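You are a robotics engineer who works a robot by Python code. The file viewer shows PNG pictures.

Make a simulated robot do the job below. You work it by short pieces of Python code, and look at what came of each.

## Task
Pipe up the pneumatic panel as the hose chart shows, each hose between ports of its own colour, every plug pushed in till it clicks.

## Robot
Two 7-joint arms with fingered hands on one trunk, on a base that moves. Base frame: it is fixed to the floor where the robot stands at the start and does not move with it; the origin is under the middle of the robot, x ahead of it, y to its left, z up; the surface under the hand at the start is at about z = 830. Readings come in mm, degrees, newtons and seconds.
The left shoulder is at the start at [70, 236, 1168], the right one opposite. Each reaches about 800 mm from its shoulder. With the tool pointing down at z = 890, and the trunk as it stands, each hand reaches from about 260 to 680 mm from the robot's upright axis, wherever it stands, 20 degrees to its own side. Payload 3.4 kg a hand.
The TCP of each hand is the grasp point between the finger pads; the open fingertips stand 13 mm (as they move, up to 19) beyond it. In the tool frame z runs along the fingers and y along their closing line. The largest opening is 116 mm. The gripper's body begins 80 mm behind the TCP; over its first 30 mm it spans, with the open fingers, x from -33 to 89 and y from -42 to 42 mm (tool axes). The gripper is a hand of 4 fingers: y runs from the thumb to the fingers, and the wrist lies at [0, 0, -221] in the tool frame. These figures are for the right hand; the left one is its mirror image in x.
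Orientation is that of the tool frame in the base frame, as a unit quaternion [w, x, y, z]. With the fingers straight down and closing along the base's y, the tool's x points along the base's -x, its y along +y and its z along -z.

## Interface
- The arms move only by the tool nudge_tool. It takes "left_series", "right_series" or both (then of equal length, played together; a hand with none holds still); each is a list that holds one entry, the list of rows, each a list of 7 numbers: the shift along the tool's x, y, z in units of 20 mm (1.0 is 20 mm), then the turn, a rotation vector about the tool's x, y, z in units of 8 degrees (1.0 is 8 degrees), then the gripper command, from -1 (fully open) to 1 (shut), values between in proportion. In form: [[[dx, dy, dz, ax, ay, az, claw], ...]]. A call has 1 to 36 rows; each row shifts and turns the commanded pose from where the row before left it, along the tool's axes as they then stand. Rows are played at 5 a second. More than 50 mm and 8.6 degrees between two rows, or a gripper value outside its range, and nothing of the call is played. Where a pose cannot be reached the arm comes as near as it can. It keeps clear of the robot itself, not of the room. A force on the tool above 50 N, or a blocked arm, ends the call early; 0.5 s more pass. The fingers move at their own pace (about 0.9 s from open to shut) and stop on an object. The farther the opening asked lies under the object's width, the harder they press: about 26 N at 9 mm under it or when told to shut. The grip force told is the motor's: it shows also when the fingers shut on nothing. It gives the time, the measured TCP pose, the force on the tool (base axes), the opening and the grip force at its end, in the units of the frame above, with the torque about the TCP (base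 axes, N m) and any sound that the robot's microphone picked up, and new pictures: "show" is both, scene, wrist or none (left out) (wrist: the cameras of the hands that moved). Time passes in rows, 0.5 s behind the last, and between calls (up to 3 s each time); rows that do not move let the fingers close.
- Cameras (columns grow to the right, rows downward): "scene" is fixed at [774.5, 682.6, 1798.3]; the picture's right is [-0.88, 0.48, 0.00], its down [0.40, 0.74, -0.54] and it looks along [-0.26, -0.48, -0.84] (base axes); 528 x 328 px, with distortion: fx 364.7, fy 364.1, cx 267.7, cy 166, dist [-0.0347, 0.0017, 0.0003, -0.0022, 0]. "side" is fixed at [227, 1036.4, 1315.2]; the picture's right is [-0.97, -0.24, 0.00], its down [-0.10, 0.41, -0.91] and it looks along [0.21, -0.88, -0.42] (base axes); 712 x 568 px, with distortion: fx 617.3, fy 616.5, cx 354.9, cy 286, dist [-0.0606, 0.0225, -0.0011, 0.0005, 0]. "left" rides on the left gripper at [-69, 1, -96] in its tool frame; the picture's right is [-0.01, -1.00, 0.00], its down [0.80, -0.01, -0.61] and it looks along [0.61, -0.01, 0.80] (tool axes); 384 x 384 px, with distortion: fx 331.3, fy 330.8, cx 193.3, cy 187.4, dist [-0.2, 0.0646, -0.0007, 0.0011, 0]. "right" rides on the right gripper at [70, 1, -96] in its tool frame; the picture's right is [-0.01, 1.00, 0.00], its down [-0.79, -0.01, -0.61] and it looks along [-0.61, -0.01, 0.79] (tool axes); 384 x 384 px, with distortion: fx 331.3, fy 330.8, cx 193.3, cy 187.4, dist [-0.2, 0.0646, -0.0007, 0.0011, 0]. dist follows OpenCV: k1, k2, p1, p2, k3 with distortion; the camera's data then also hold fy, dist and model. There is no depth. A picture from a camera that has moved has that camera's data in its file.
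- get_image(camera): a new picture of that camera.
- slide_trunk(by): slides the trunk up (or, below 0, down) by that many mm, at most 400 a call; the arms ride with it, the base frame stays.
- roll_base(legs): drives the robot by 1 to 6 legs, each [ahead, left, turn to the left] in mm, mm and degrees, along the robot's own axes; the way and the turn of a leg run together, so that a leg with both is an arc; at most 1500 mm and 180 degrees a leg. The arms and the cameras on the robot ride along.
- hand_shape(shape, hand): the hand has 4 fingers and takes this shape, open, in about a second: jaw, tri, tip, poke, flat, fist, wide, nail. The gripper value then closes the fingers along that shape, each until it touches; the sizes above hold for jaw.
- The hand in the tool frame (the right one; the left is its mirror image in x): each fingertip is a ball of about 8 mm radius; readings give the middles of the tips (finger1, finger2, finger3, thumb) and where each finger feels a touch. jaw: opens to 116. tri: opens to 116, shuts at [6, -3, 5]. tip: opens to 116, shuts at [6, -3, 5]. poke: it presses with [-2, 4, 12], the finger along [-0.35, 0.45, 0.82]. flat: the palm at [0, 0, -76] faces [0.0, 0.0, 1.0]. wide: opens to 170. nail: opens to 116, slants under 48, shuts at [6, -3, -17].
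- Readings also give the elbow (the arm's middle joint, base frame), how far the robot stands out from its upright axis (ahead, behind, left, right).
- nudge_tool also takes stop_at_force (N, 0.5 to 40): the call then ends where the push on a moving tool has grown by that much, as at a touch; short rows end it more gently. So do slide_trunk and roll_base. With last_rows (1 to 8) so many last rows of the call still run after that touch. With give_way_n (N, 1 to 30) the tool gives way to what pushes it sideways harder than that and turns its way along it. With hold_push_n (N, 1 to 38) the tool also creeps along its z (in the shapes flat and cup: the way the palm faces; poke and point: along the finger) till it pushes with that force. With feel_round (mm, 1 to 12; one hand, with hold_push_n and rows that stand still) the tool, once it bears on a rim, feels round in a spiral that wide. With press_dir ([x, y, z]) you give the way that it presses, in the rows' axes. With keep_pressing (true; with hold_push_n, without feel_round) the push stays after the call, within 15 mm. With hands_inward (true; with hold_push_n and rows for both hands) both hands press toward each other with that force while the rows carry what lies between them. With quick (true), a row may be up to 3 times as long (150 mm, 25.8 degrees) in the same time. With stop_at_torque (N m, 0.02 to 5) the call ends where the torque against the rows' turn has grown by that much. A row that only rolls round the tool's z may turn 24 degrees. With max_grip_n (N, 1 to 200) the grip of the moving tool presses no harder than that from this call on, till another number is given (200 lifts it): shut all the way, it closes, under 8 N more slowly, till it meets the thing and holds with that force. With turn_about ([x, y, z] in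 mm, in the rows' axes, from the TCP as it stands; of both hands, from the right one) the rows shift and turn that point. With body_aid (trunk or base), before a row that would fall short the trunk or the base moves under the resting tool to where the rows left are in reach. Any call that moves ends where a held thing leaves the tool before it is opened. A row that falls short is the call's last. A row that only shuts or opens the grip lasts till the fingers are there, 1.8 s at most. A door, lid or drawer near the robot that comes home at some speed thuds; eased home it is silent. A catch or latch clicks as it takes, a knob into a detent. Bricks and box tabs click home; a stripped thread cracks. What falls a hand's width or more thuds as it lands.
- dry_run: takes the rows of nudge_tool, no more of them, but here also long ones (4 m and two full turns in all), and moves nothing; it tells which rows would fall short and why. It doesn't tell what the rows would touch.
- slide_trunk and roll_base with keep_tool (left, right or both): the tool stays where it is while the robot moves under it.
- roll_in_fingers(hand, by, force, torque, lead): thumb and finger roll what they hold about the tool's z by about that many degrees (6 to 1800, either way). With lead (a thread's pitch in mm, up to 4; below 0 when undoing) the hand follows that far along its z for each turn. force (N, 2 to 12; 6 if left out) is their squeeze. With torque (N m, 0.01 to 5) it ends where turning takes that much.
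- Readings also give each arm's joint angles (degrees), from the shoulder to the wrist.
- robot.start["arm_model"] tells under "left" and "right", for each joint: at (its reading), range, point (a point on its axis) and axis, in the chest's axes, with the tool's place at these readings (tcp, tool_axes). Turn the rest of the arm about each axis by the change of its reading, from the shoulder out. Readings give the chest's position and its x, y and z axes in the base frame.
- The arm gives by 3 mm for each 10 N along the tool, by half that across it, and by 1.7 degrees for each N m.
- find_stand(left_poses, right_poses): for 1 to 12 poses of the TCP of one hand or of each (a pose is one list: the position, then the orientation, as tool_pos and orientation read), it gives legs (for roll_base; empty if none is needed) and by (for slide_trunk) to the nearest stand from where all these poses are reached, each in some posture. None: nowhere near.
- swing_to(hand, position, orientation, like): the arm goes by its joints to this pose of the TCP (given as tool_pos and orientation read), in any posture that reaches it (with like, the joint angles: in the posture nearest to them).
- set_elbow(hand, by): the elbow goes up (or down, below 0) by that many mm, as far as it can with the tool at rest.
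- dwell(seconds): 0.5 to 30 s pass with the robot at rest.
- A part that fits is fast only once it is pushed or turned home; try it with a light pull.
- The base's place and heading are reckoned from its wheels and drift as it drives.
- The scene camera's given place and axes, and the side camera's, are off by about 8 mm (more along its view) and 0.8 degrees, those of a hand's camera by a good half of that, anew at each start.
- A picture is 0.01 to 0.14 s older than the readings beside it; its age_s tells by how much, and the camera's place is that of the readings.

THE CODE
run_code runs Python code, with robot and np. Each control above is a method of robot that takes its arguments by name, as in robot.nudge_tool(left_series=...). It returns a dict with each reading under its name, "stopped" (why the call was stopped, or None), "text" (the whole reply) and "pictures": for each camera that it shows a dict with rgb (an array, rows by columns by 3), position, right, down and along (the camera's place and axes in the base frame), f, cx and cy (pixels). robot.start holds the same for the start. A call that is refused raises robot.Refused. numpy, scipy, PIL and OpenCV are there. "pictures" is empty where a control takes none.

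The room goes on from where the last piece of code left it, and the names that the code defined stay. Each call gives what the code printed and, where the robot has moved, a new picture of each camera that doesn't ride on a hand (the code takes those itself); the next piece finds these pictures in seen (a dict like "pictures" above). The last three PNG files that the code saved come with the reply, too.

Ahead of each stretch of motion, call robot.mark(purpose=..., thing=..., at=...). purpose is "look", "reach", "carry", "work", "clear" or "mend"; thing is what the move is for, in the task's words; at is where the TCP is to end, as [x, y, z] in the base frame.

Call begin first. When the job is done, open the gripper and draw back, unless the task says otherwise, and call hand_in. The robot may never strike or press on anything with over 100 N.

Request:
begin()

```text
The code runs in /workdir/runs/start0.
t: 0.0
left_tool_pos: [356.2, 207.4, 1173.1]
left_orientation: [-0.001, 0.0, 1.0, -0.001]
left_ft_force: [-0.2, -0.5, 1.1]
left_torque: [0.02, 0.04, -0.02]
left_gripper_width: 116.0
left_finger_force: 0.1
left_shape: jaw
left_fingertips: [[-18.7, 65.7, 5.5], [18.8, 66.0, 5.0], [18.8, -65.6, 4.5], [-18.3, -66.0, 5.0]]
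left_joint angles: [115.8, 55.4, -75.2, 114.1, -59.5, 115.2, -22.4]
left_elbow: [228.9, 446.9, 1250.7]
right_tool_pos: [487.9, -148.0, 1104.5]
right_orientation: [0.0, 0.0, 1.0, 0.0]
right_ft_force: [1.1, -0.5, 0.4]
right_torque: [-0.02, 0.02, -0.02]
right_gripper_width: 115.8
right_finger_force: 0.1
right_shape: jaw
right_fingertips: [[19.0, 65.5, 5.0], [-19.2, 66.2, 4.4], [-18.7, -65.9, 4.9], [19.4, -65.2, 5.2]]
right_joint angles: [94.0, 33.2, -66.9, 88.9, -86.9, 115.2, 147.1]
right_elbow: [311.1, -365.5, 1194.5]
trunk travel left (down, up): [-675.0, 265.0]
robot x, y, heading: [-1.2, 0.2, 0.2]
stands out: [537.0, 263.0, 515.0, 438.0]
chest position: [3.2, -1.1, 1168.4]
chest axes: [[1.0, 0.0, -0.0027], [0.0, 1.0, -0.0003], [0.0027, 0.0003, 1.0]]
at 0 s; pictures: scene, side
```

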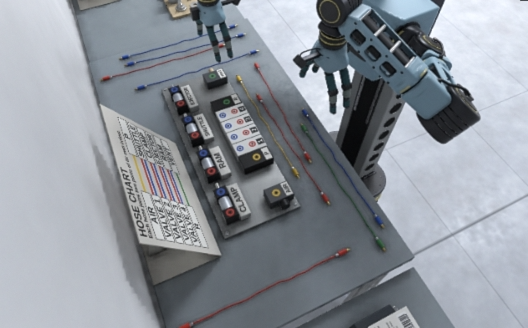

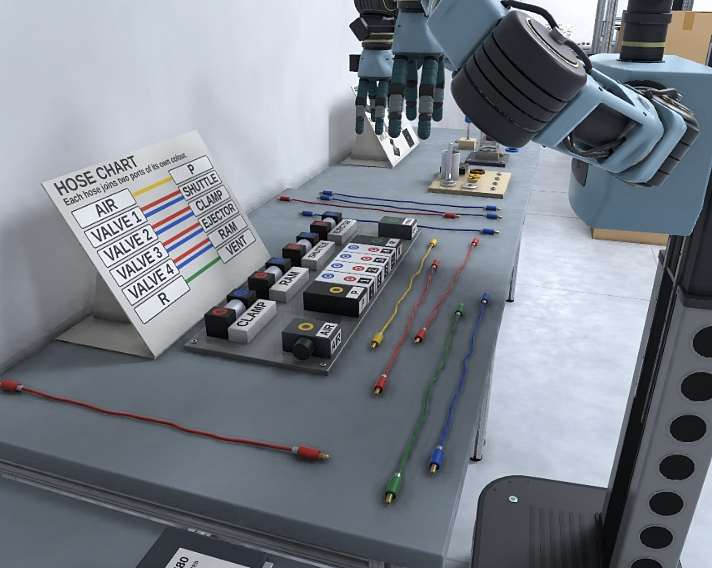

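```python
import cv2, json
from PIL import Image
print(robot.start.keys())
for k,v in robot.start.items():
    if k not in ('pictures','text'): print(k, v)
pics={}
for c in ['scene','side','left','right']:
    r=robot.get_image(camera=c)
    print(r.keys())
    p=r['pictures'][c]
    pics[c]=p
    print(c,{k:v for k,v in p.items() if k!='rgb'})
def save(a,name,s=1):
    a=np.asarray(a)
    if s!=1: a=cv2.resize(a,None,fx=s,fy=s,interpolation=cv2.INTER_CUBIC)
    Image.fromarray(a).save(name)
save(pics['scene']['rgb'],'scene.png',3)
save(pics['side']['rgb'],'side.png',2)
save(np.hstack([pics['left']['rgb'],pics['right']['rgb']]),'hands.png',2)
```

```text
dict_keys(['stopped', 'text', 't', 'left_tool_pos', 'left_orientation', 'left_ft_force', 'left_torque', 'left_gripper_width', 'left_finger_force', 'left_shape', 'left_fingertips', 'left_joint angles', 'left_elbow', 'right_tool_pos', 'right_orientation', 'right_ft_force', 'right_torque', 'right_gripper_width', 'right_finger_force', 'right_shape', 'right_fingertips', 'right_joint angles', 'right_elbow', 'trunk travel left (down, up)', 'robot x, y, heading', 'stands out', 'chest position', 'chest axes', 'pictures', 'arm_model'])
stopped None
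t 0.0
left_tool_pos [356.2, 207.4, 1173.1]
left_orientation [-0.001, 0.0, 1.0, -0.001]
left_ft_force [-0.2, -0.5, 1.1]
left_torque [0.02, 0.04, -0.02]
left_gripper_width 116.0
left_finger_force 0.1
left_shape jaw
left_fingertips [[-18.7, 65.7, 5.5], [18.8, 66.0, 5.0], [18.8, -65.6, 4.5], [-18.3, -66.0, 5.0]]
left_joint angles [115.8, 55.4, -75.2, 114.1, -59.5, 115.2, -22.4]
left_elbow [228.9, 446.9, 1250.7]
right_tool_pos [487.9, -148.0, 1104.5]
right_orientation [0.0, 0.0, 1.0, 0.0]
right_ft_force [1.1, -0.5, 0.4]
right_torque [-0.02, 0.02, -0.02]
right_gripper_width 115.8
right_finger_force 0.1
right_shape jaw
right_fingertips [[19.0, 65.5, 5.0], [-19.2, 66.2, 4.4], [-18.7, -65.9, 4.9], [19.4, -65.2, 5.2]]
right_joint angles [94.0, 33.2, -66.9, 88.9, -86.9, 115.2, 147.1]
right_elbow [311.1, -365.5, 1194.5]
trunk travel left (down, up) [-675.0, 265.0]
robot x, y, heading [-1.2, 0.2, 0.2]
stands out [537.0, 263.0, 515.0, 438.0]
chest position [3.2, -1.1, 1168.4]
chest axes [[1.0, 0.0, -0.0027], [0.0, 1.0, -0.0003], [0.0027, 0.0003, 1.0]]
arm_model {'left': {'at': [115.76, 55.45, -75.15, 114.09, -59.51, 115.18, -22.37], 'range': [[-66.0, 170.0], [-23.0, 147.0], [-147.0, 147.0], [2.0, 144.0], [-164.0, 164.0], [-115.0, 115.0], [-172.0, 172.0]], 'point': [[66.8, 168.8, 0.3], [66.8, 235.7, 0.4], [108.6, 303.3, 20.7], [223.6, 445.2, 84.8], [277.4, 379.1, 139.5], [348.2, 206.4, 227.6], [348.4, 206.4, 172.6]], 'axis': [[0.0, -1.0, -0.0003], [-0.4371, -0.0003, 0.8994], [-0.5101, -0.8235, -0.2482], [0.6124, -0.1451, -0.7772], [-0.3432, 0.8368, -0.4266], [0.9244, 0.3813, 0.0043], [-0.0044, -0.0005, 1.0]], 'slides': [False, False, False, False, False, False, False], 'tcp': [349.2, 206.5, 6.1], 'tool_axes': [[-1.0, -0.0009, -0.0044], [-0.0009, 1.0, 0.0004], [0.0044, 0.0005, -1.0]]},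 'right': {'at': [93.97, 33.15, -66.91, 88.9, -86.92, 115.23, 147.12], 'range': [[-66.0, 170.0], [-23.0, 147.0], [-147.0, 147.0], [2.0, 144.0], [-164.0, 164.0], [-115.0, 115.0], [-172.0, 172.0]], 'point': [[66.8, -169.6, 0.2], [66.8, -236.5, 0.2], [135.3, -281.3, 5.1], [308.7, -364.0, 28.9], [380.0, -306.3, 72.0], [481.0, -149.6, 160.5], [481.2, -149.6, 105.5]], 'axis': [[0.0, -1.0, -0.0003], [0.072, 0.0003, -0.9974], [0.835, -0.5469, 0.0601], [-0.2802, -0.3287, 0.9019], [0.4894, 0.7594, 0.4287], [-0.8397, 0.543, -0.0033], [0.0043, 0.0006, -1.0]], 'slides': [False, False, False, False, False, False, False], 'tcp': [481.9, -149.5, -60.9], 'tool_axes': [[-1.0, 0.0001, -0.0043], [0.0001, 1.0, 0.0006], [0.0043, 0.0006, -1.0]]}}
dict_keys(['stopped', 'text', 'taken', 'pictures'])
scene {'position': array([ 774.5,  682.6, 1798.3]), 'right': array([-0.8786,  0.4775,  0.    ]), 'down': array([ 0.4015,  0.7388, -0.5413]), 'along': array([-0.2585, -0.4756, -0.8409]), 'f': 364.7, 'cx': 267.7, 'cy': 166.0, 'fy': 364.1, 'dist': array([-0.0347,  0.0017,  0.0003, -0.0022,  0.    ]), 'model': 'radial', 'age_s': 0.043}
dict_keys(['stopped', 'text', 'taken', 'pictures'])
side {'position': array([ 227. , 1036.4, 1315.2]), 'right': array([-0.9717, -0.2361,  0.    ]), 'down': array([-0.1002,  0.4126, -0.9054]), 'along': array([ 0.2137, -0.8798, -0.4246]), 'f': 617.3, 'cx': 354.9, 'cy': 286.0, 'fy': 616.5, 'dist': array([-0.0606,  0.0225, -0.0011,  0.0005,  0.    ]), 'model': 'radial', 'age_s': 0.044}
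dict_keys(['stopped', 'text', 'taken', 'pictures'])
left {'position': array([ 425.8,  208.3, 1267.3]), 'right': array([ 1.01e-02, -1.00e+00,  9.00e-04]), 'down': array([-0.7941, -0.0076,  0.6077]), 'along': array([-0.6077, -0.0069, -0.7941]), 'f': 331.3, 'cx': 193.3, 'cy': 187.4, 'fy': 330.8, 'dist': array([-0.2   ,  0.0646, -0.0007,  0.0011,  0.    ]), 'model': 'radial', 'age_s': 0.029}
dict_keys(['stopped', 'text', 'taken', 'pictures'])
right {'position': array([ 417.9, -147.9, 1200.3]), 'right': array([ 8.6e-03,  1.0e+00, -5.0e-04]), 'down': array([ 0.7947, -0.0065,  0.607 ]), 'along': array([ 0.607 , -0.0057, -0.7947]), 'f': 331.3, 'cx': 193.3, 'cy': 187.4, 'fy': 330.8, 'dist': array([-0.2   ,  0.0646, -0.0007,  0.0011,  0.    ]), 'model': 'radial', 'age_s': 0.018}
at 0 s; pictures: scene.png, side.png, hands.png
```

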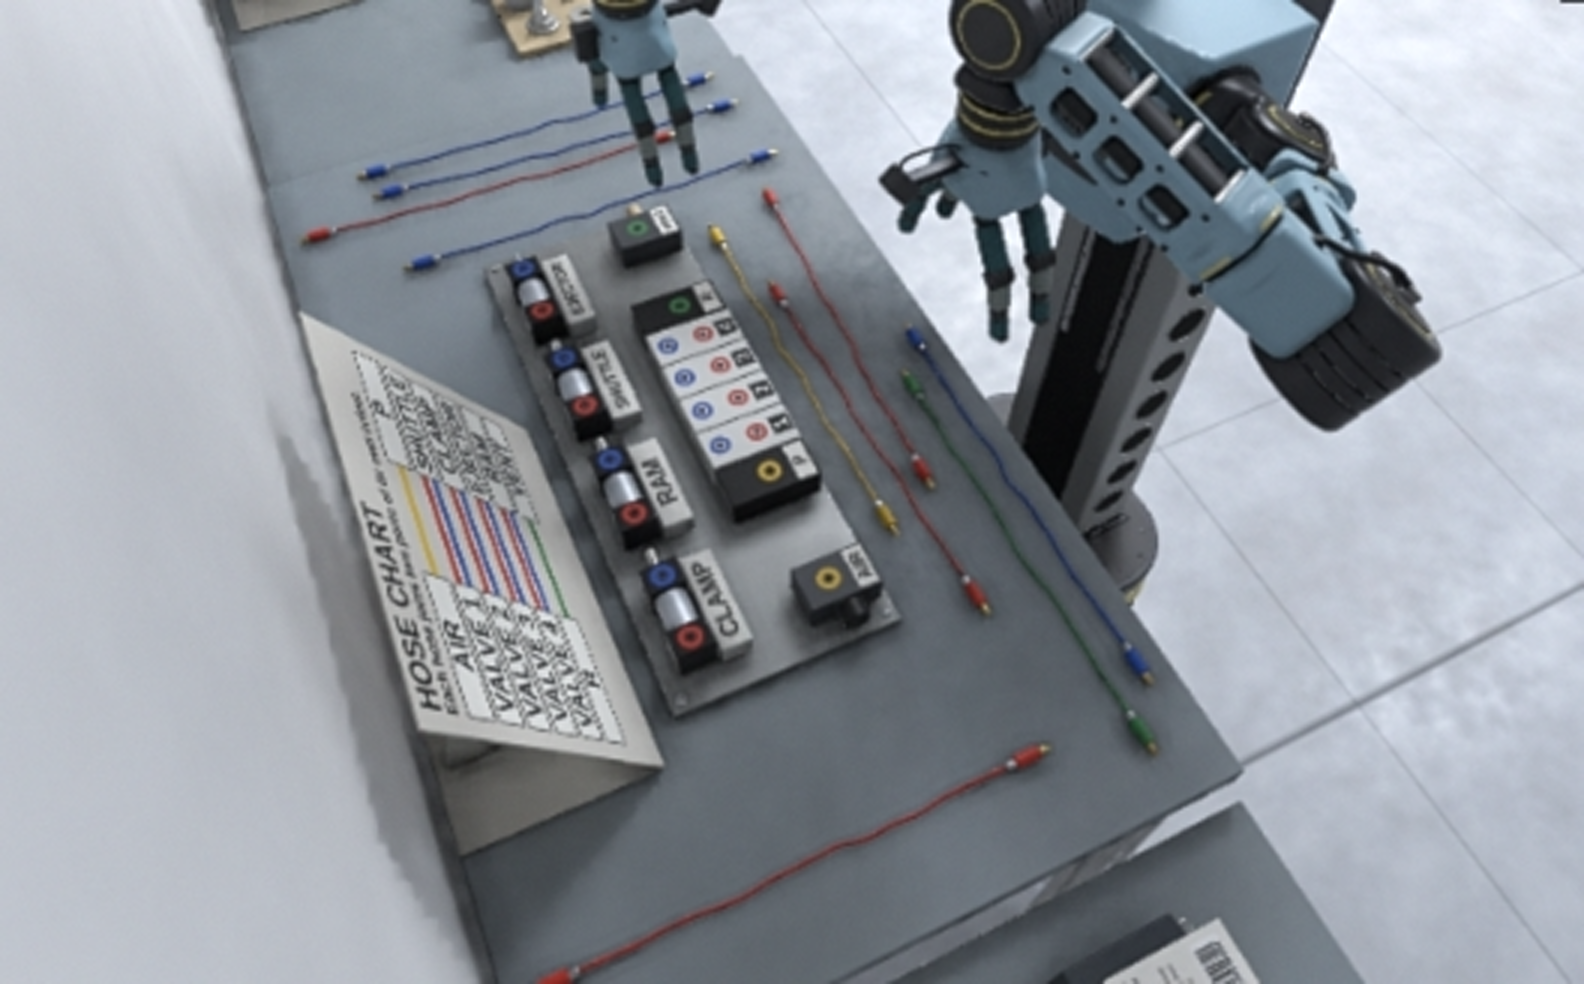

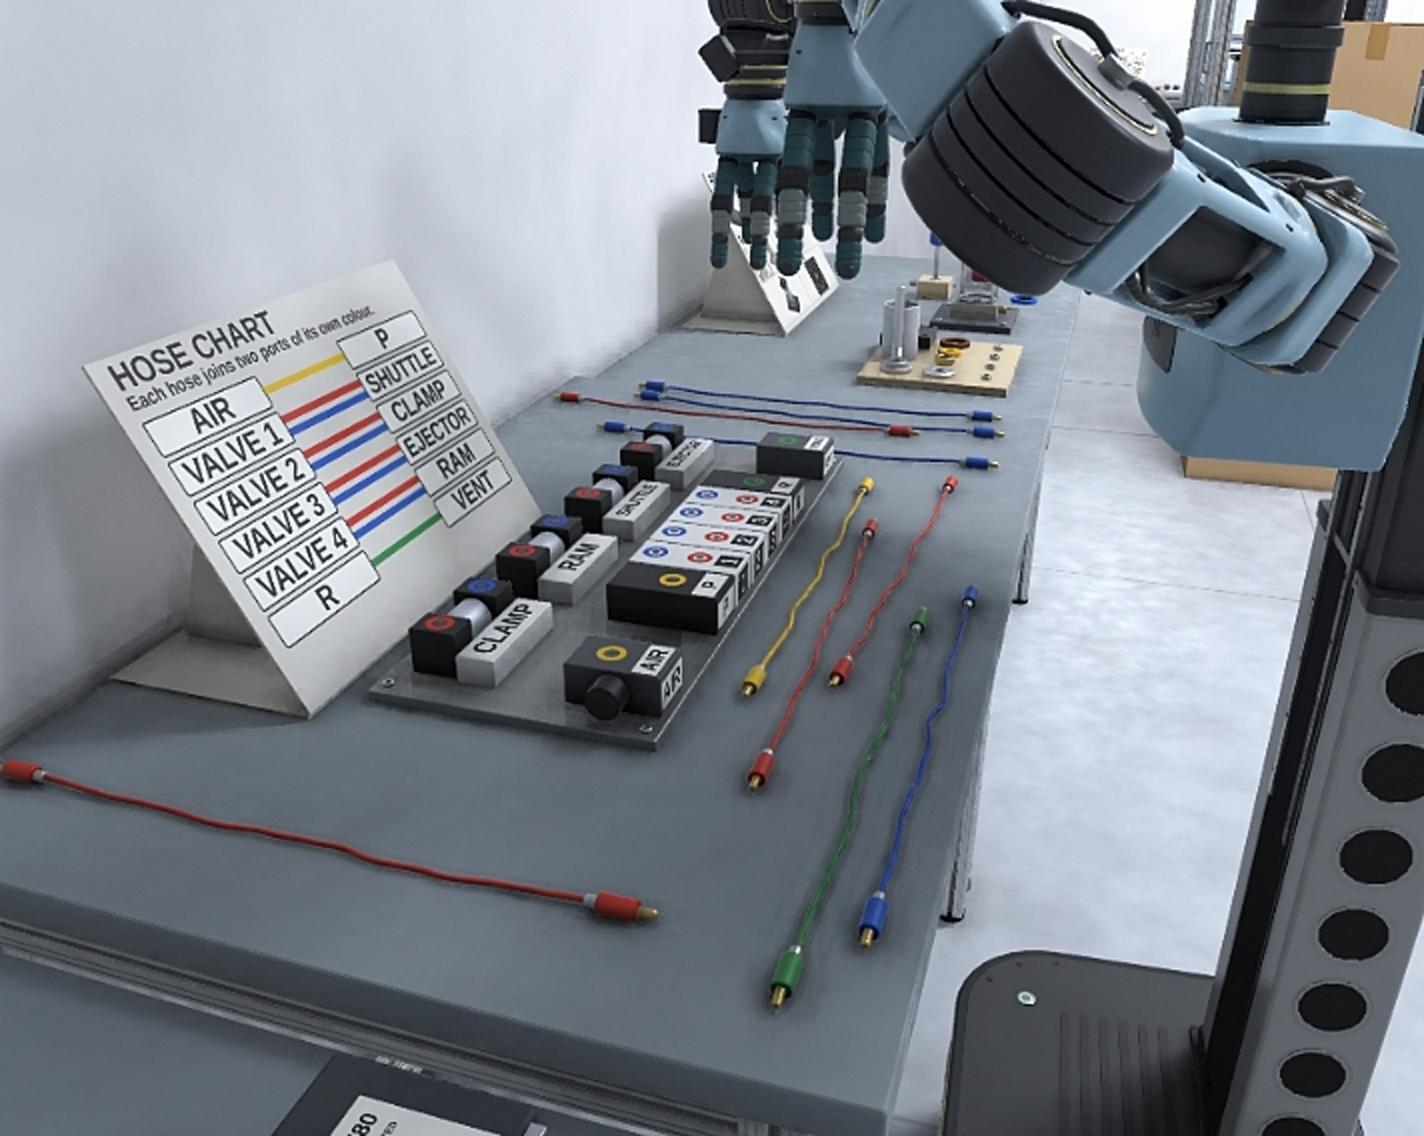

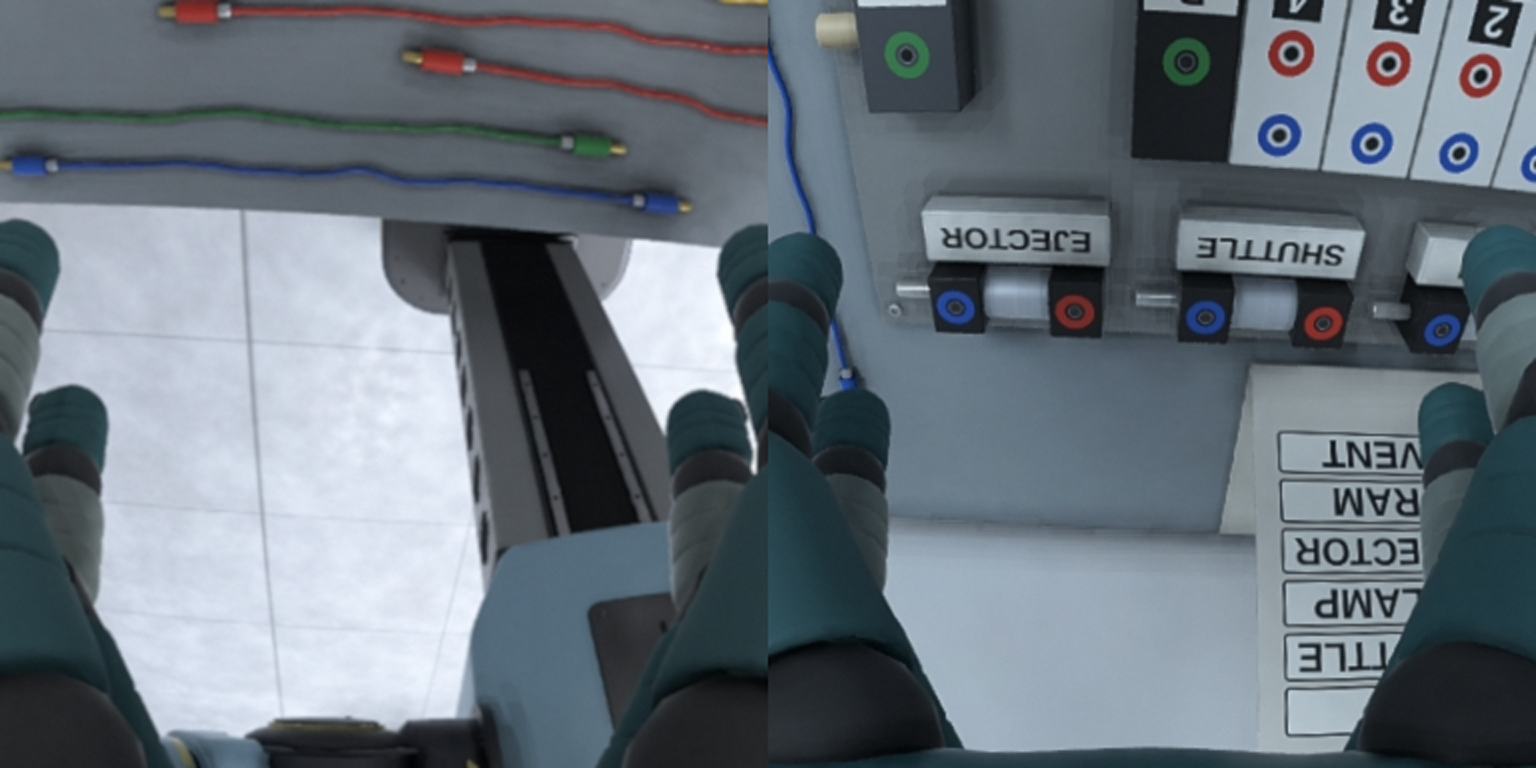

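```python
from scipy.spatial.transform import Rotation as Rot
np.set_printoptions(precision=1,suppress=True,linewidth=160)
def Kof(p): return np.array([[p['f'],0,p['cx']],[0,p['fy'],p['cy']],[0,0,1.]])
def Rof(p):
    M=np.array([p['right'],p['down'],p['along']]).T
    u,s,vt=np.linalg.svd(M); return u@vt
def ray(p,uv):
    n=cv2.undistortPointsIter(np.array(uv,float).reshape(-1,1,2),Kof(p),np.array(p['dist']),None,None,(3,50,1e-9)).reshape(-1,2)
    d=np.c_[n,np.ones(len(n))]@Rof(p).T
    d/=np.linalg.norm(d,axis=1)[:,None]
    return d if np.ndim(uv)>1 else d[0]
def onz(p,uv,z):
    d=ray(p,uv); o=np.array(p['position'])
    return o+d*((z-o[2])/d[...,2])[...,None]
def proj(p,X):
    X=np.array(X,float); Xc=(X.reshape(-1,3)-p['position'])@Rof(p)
    uv=cv2.projectPoints(Xc,np.zeros(3),np.zeros(3),Kof(p),np.array(p['dist']))[0].reshape(-1,2)
    return uv if X.ndim>1 else uv[0]
def tri(obs):
    A=np.zeros((3,3));b=np.zeros(3)
    for p,uv in obs:
        d=ray(p,uv);M=np.eye(3)-np.outer(d,d);A+=M;b+=M@p['position']
    X=np.linalg.solve(A,b)
    return X,[np.round(proj(p,X)-uv,1) for p,uv in obs]
def crop(p,x0,y0,x1,y1,s,name=None,grid=10,marks=None):
    a=p['rgb'] if isinstance(p,dict) else p
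    a=np.ascontiguousarray(a[y0:y1,x0:x1]); a=cv2.resize(a,None,fx=s,fy=s,interpolation=cv2.INTER_CUBIC)
    if grid:
        for x in range((x0//grid+1)*grid,x1,grid):
            X=int((x-x0+.5)*s); cv2.line(a,(X,0),(X,6),(255,255,0),1)
            if x%(2*grid)==0: cv2.putText(a,str(x),(X-12,18),0,.4,(255,255,0),1)
        for y in range((y0//grid+1)*grid,y1,grid):
            Y=int((y-y0+.5)*s); cv2.line(a,(0,Y),(6,Y),(255,255,0),1)
            if y%(2*grid)==0: cv2.putText(a,str(y),(8,Y+4),0,.4,(255,255,0),1)
    if marks is not None:
        for m in marks:
            cv2.drawMarker(a,(int(round((m[0]-x0+.5)*s)),int(round((m[1]-y0+.5)*s))),(255,0,255),cv2.MARKER_CROSS,9,1)
    if name: Image.fromarray(a).save(name)
    return a
crop(pics['side'],30,120,290,370,5,'a.png')
crop(pics['side'],180,180,510,400,5,'b.png')
crop(pics['scene'],150,50,330,250,7,'c.png');
```

```text
at 0 s; pictures: a.png, b.png, c.png
```

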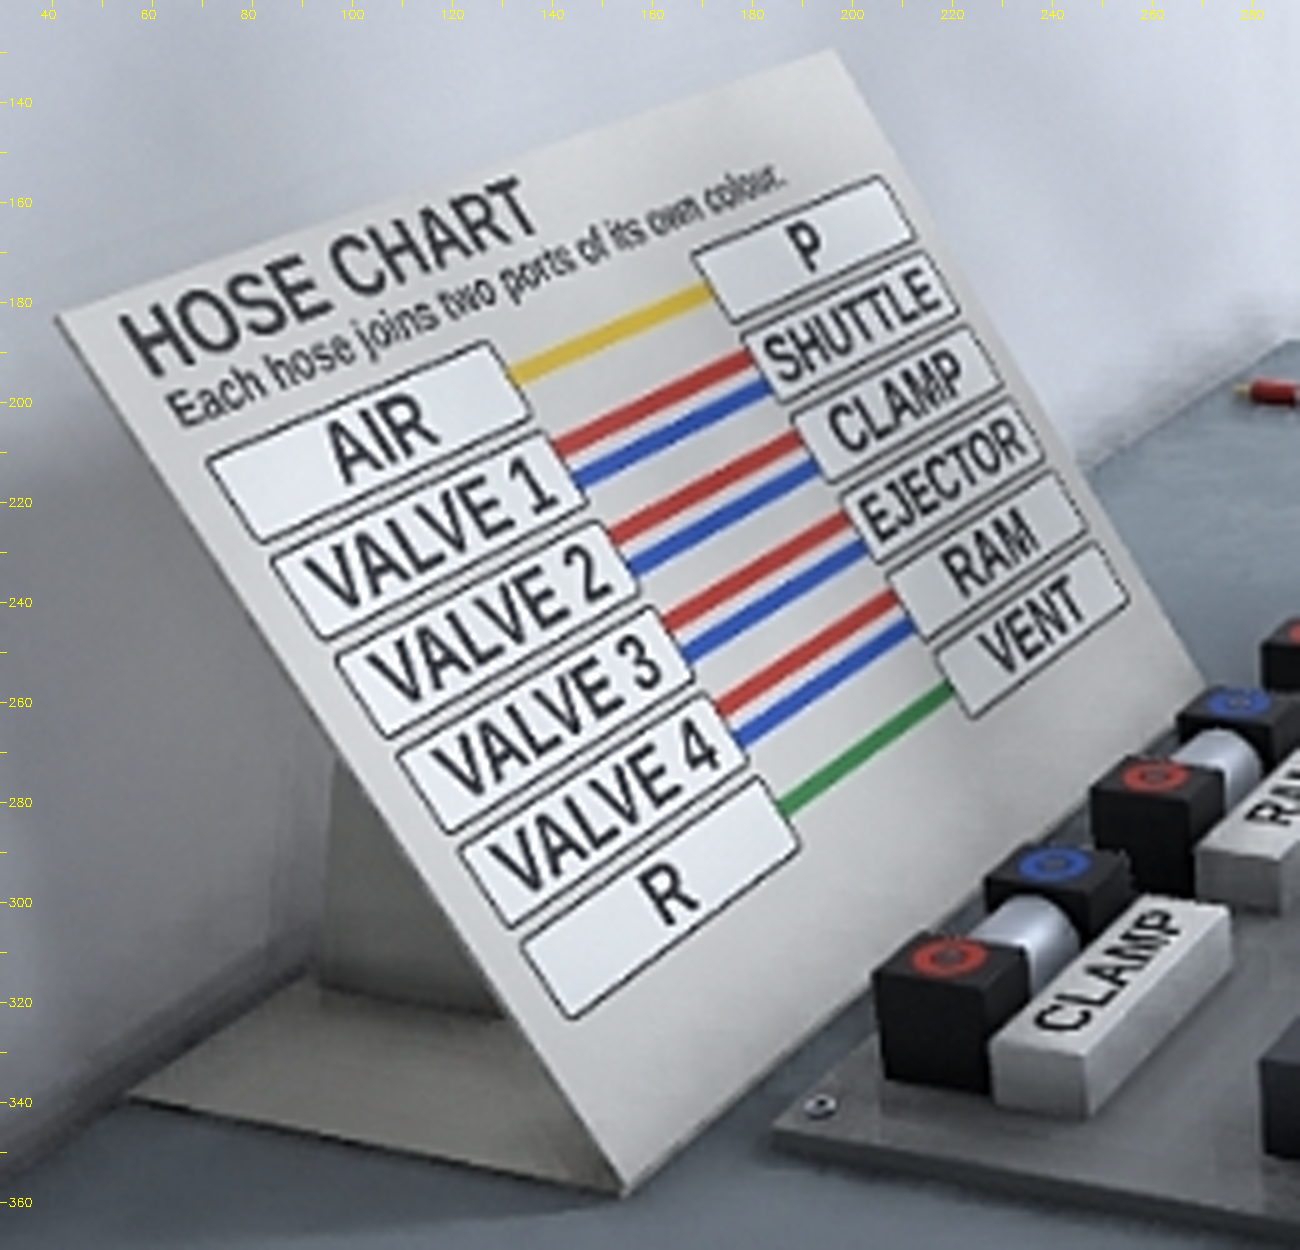

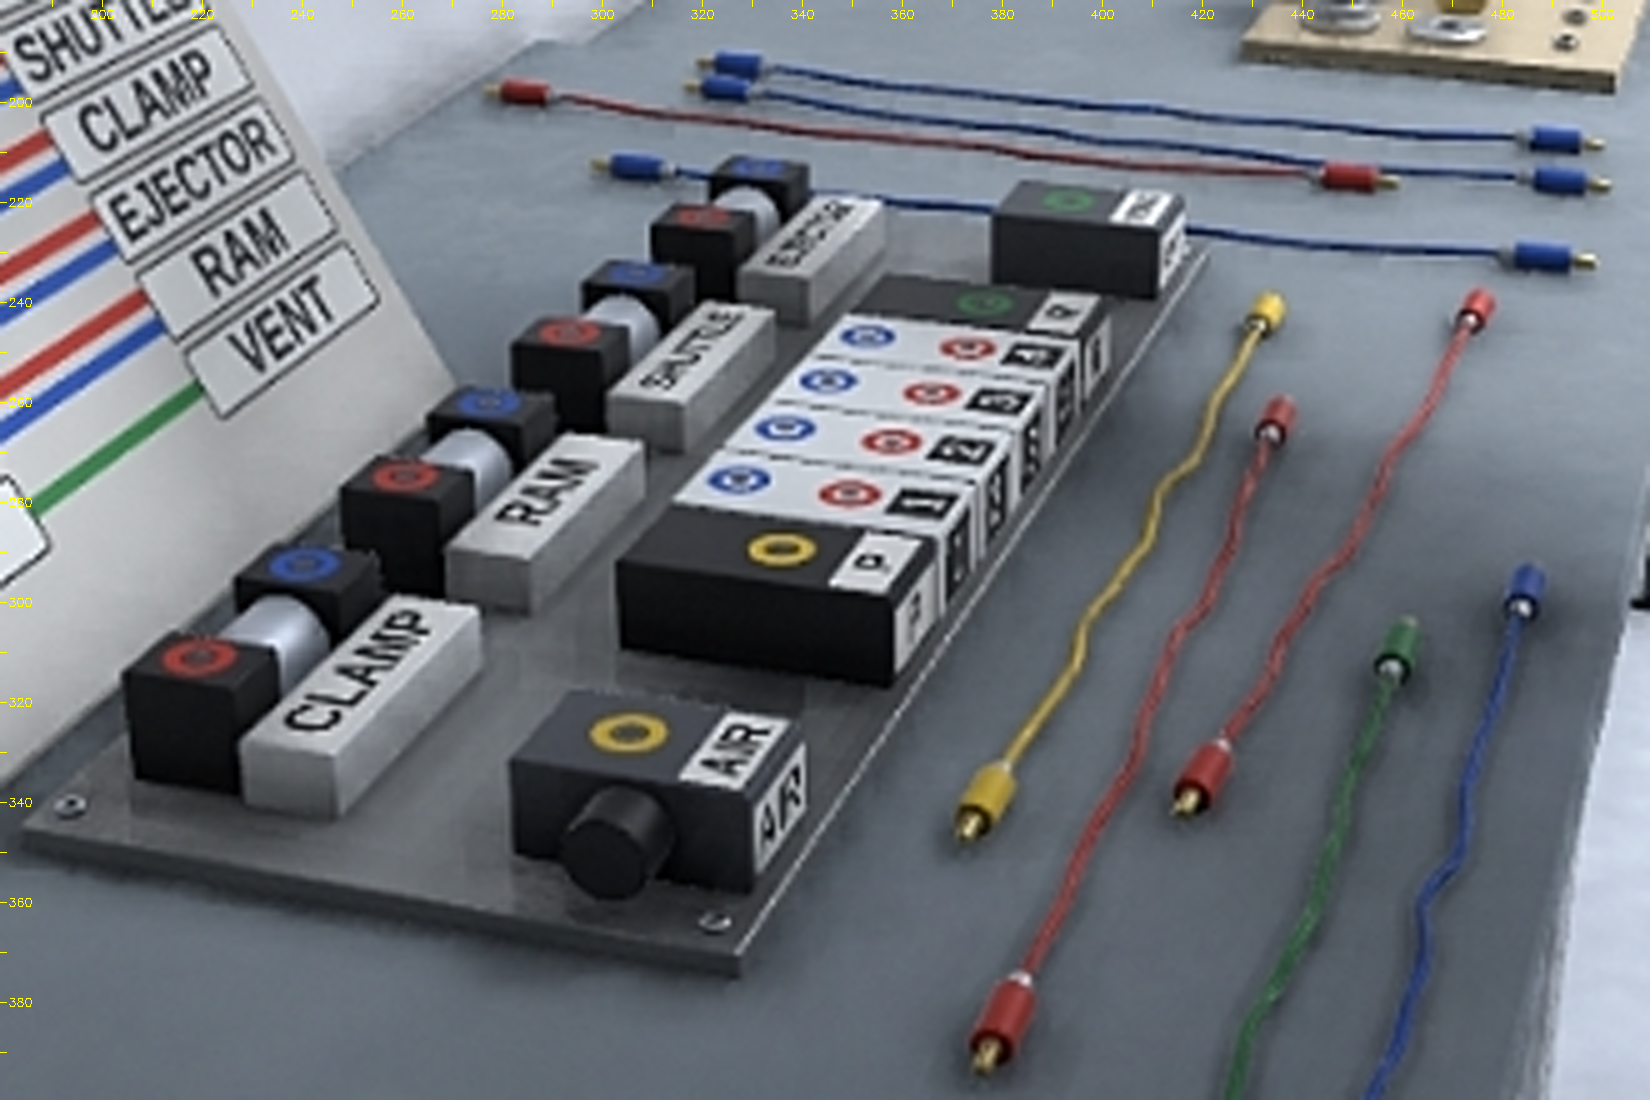

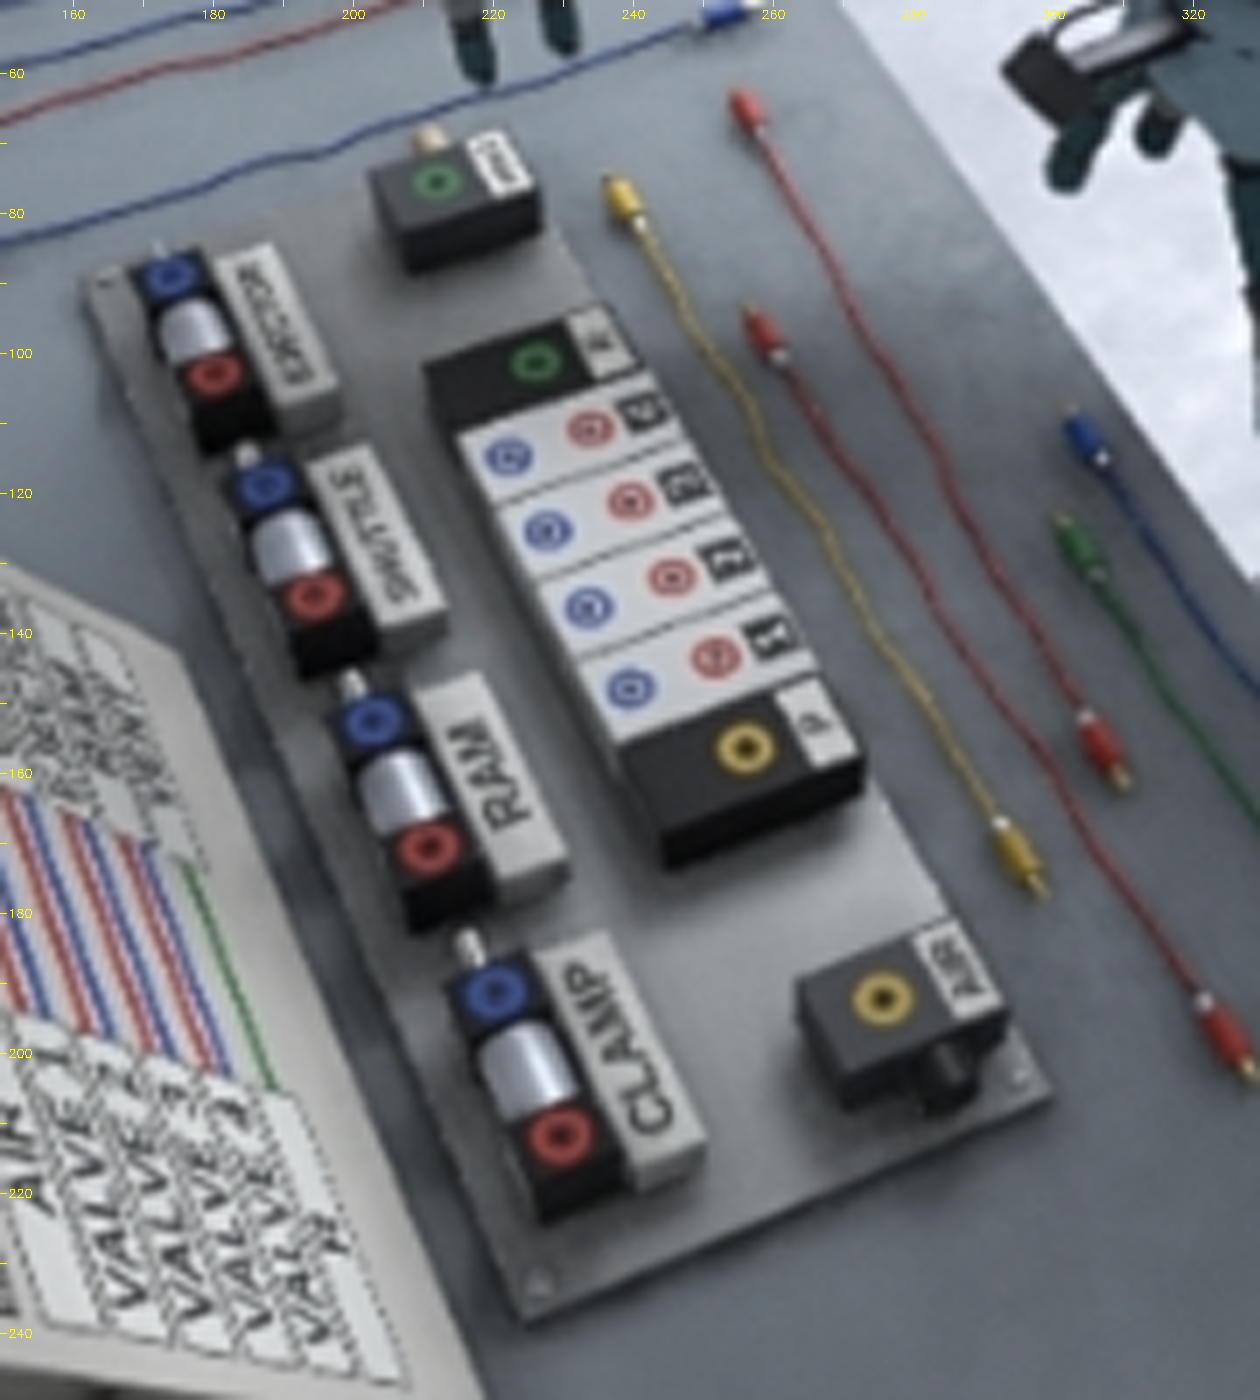

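```python
def cv(d,x0,y0,s,ox=0): return {k:np.array([x0+(v[0]-ox)/s-.5,y0+v[1]/s-.5]) for k,v in d.items()}
O={}
O['side']=cv(dict(AIR=(629,733),P=(782,549),r1=(849,494),b1=(738,480),r2=(891,441),b2=(786,428),r3=(930,393),b3=(829,380),r4=(967,348),b4=(867,336),R=(985,302),VENT=(1069,201),CLr=(199,657),CLb=(302,564),RAr=(405,476),RAb=(489,402),SHr=(569,332),SHb=(637,272),EJr=(705,216),EJb=(761,167)),180,180,5)
O['scene']=cv(dict(AIR=(883,998),P=(745,748),r1=(715,657),b1=(630,689),r2=(672,577),b2=(588,608),r3=(630,501),b3=(547,531),r4=(590,428),b4=(508,457),R=(536,363),VENT=(437,182),CLr=(561,1136),CLb=(496,992),RAr=(429,847),RAb=(373,720),SHr=(314,597),SHb=(265,485),EJr=(214,373),EJb=(170,274)),150,50,7)
O['right']=cv(dict(VENT=(907,55),R=(1186,62),r4=(1291,53),b4=(1279,135),r3=(1388,63),b3=(1371,143),r2=(1480,75),b2=(1458,152),EJb=(955,306),EJr=(1074,312),SHb=(1205,316),SHr=(1323,324),RAb=(1441,329)),0,0,2,768)
for k in O['side']:
    print(k,*tri([(pics[c],O[c][k]) for c in O if k in O[c]]))
crop(pics['scene'],90,10,280,110,8,'a.png')
crop(pics['scene'],160,90,400,328,6,'b.png')
a=crop(pics['side'],0,360,200,420,6); b=crop(pics['side'],270,420,470,520,6)
c=crop(pics['left'],0,0,384,130,4)
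save(np.vstack([np.pad(a,((0,0),(0,336),(0,0))),np.pad(b,((0,0),(0,336),(0,0))),c]),'c.png')
```

```text
AIR [503.5 235.6 848.9] [array([-1.5,  1. ]), array([ 0.4, -0.8])]
P [494.   91.9 846.5] [array([-1.7,  1.2]), array([ 0.5, -1. ])]
r1 [482.6  39.9 846.2] [array([-1.6,  1.1]), array([ 0.5, -1. ])]
b1 [525.4  37.7 846.4] [array([-1.5,  1. ]), array([ 0.5, -0.9])]
r2 [480.9   9.4 862.5] [array([-5.1, -2.8]), array([2.6, 0.6]), array([-5.5, -4. ])]
b2 [522.4   6.4 862.3] [array([-5.1, -2.7]), array([2.7, 0.4]), array([-5.2, -3.6])]
r3 [477.8 -40.2 862.3] [array([-5.2, -2.7]), array([2.7, 0.8]), array([-6. , -4.1])]
b3 [519.3 -42.9 862.4] [array([-5.4, -2.6]), array([2.8, 0.6]), array([-5.7, -3.8])]
r4 [474.5 -89.6 862.1] [array([-5.4, -2.6]), array([2.8, 1. ]), array([-6.6, -4.4])]
b4 [516.4 -92.2 862.3] [array([-5.3, -2.5]), array([2.9, 0.8]), array([-6.2, -3.7])]
R [ 479.1 -140.8  861.7] [array([-5.7, -2.2]), array([2.8, 0.9]), array([-7. , -4.7])]
VENT [ 470.3 -282.3  857.8] [array([-5.5, -1.3]), array([2.7, 1.4]), array([-9. , -4.5])]
CLr [651.2 231.2 854.8] [array([-1.8,  1.1]), array([ 0.4, -1.1])]
CLb [646.7 157.5 854.4] [array([-1.6,  0.9]), array([ 0.4, -1. ])]
RAr [641.7  75.9 852.3] [array([-1.7,  1.1]), array([ 0.5, -1.1])]
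RAb [634.2  20.6 867.4] [array([-4.5, -2.6]), array([2.9, 0.3]), array([-4.6, -1.9])]
SHr [630.1 -55.6 867.4] [array([-5.2, -2.5]), array([3.1, 0.3]), array([-5.1, -2.4])]
SHb [ 624.9 -127.4  867.4] [array([-5.1, -2.2]), array([3.2, 0.6]), array([-5.7, -2. ])]
EJr [ 620.3 -205.6  866.5] [array([-5.7, -2.3]), array([3.2, 0.9]), array([-6.4, -3.1])]
EJb [ 615.6 -278.6  865.5] [array([-5.8, -2. ]), array([3.2, 1.2]), array([-7.3, -2.9])]
at 0 s; pictures: a.png, b.png, c.png
```

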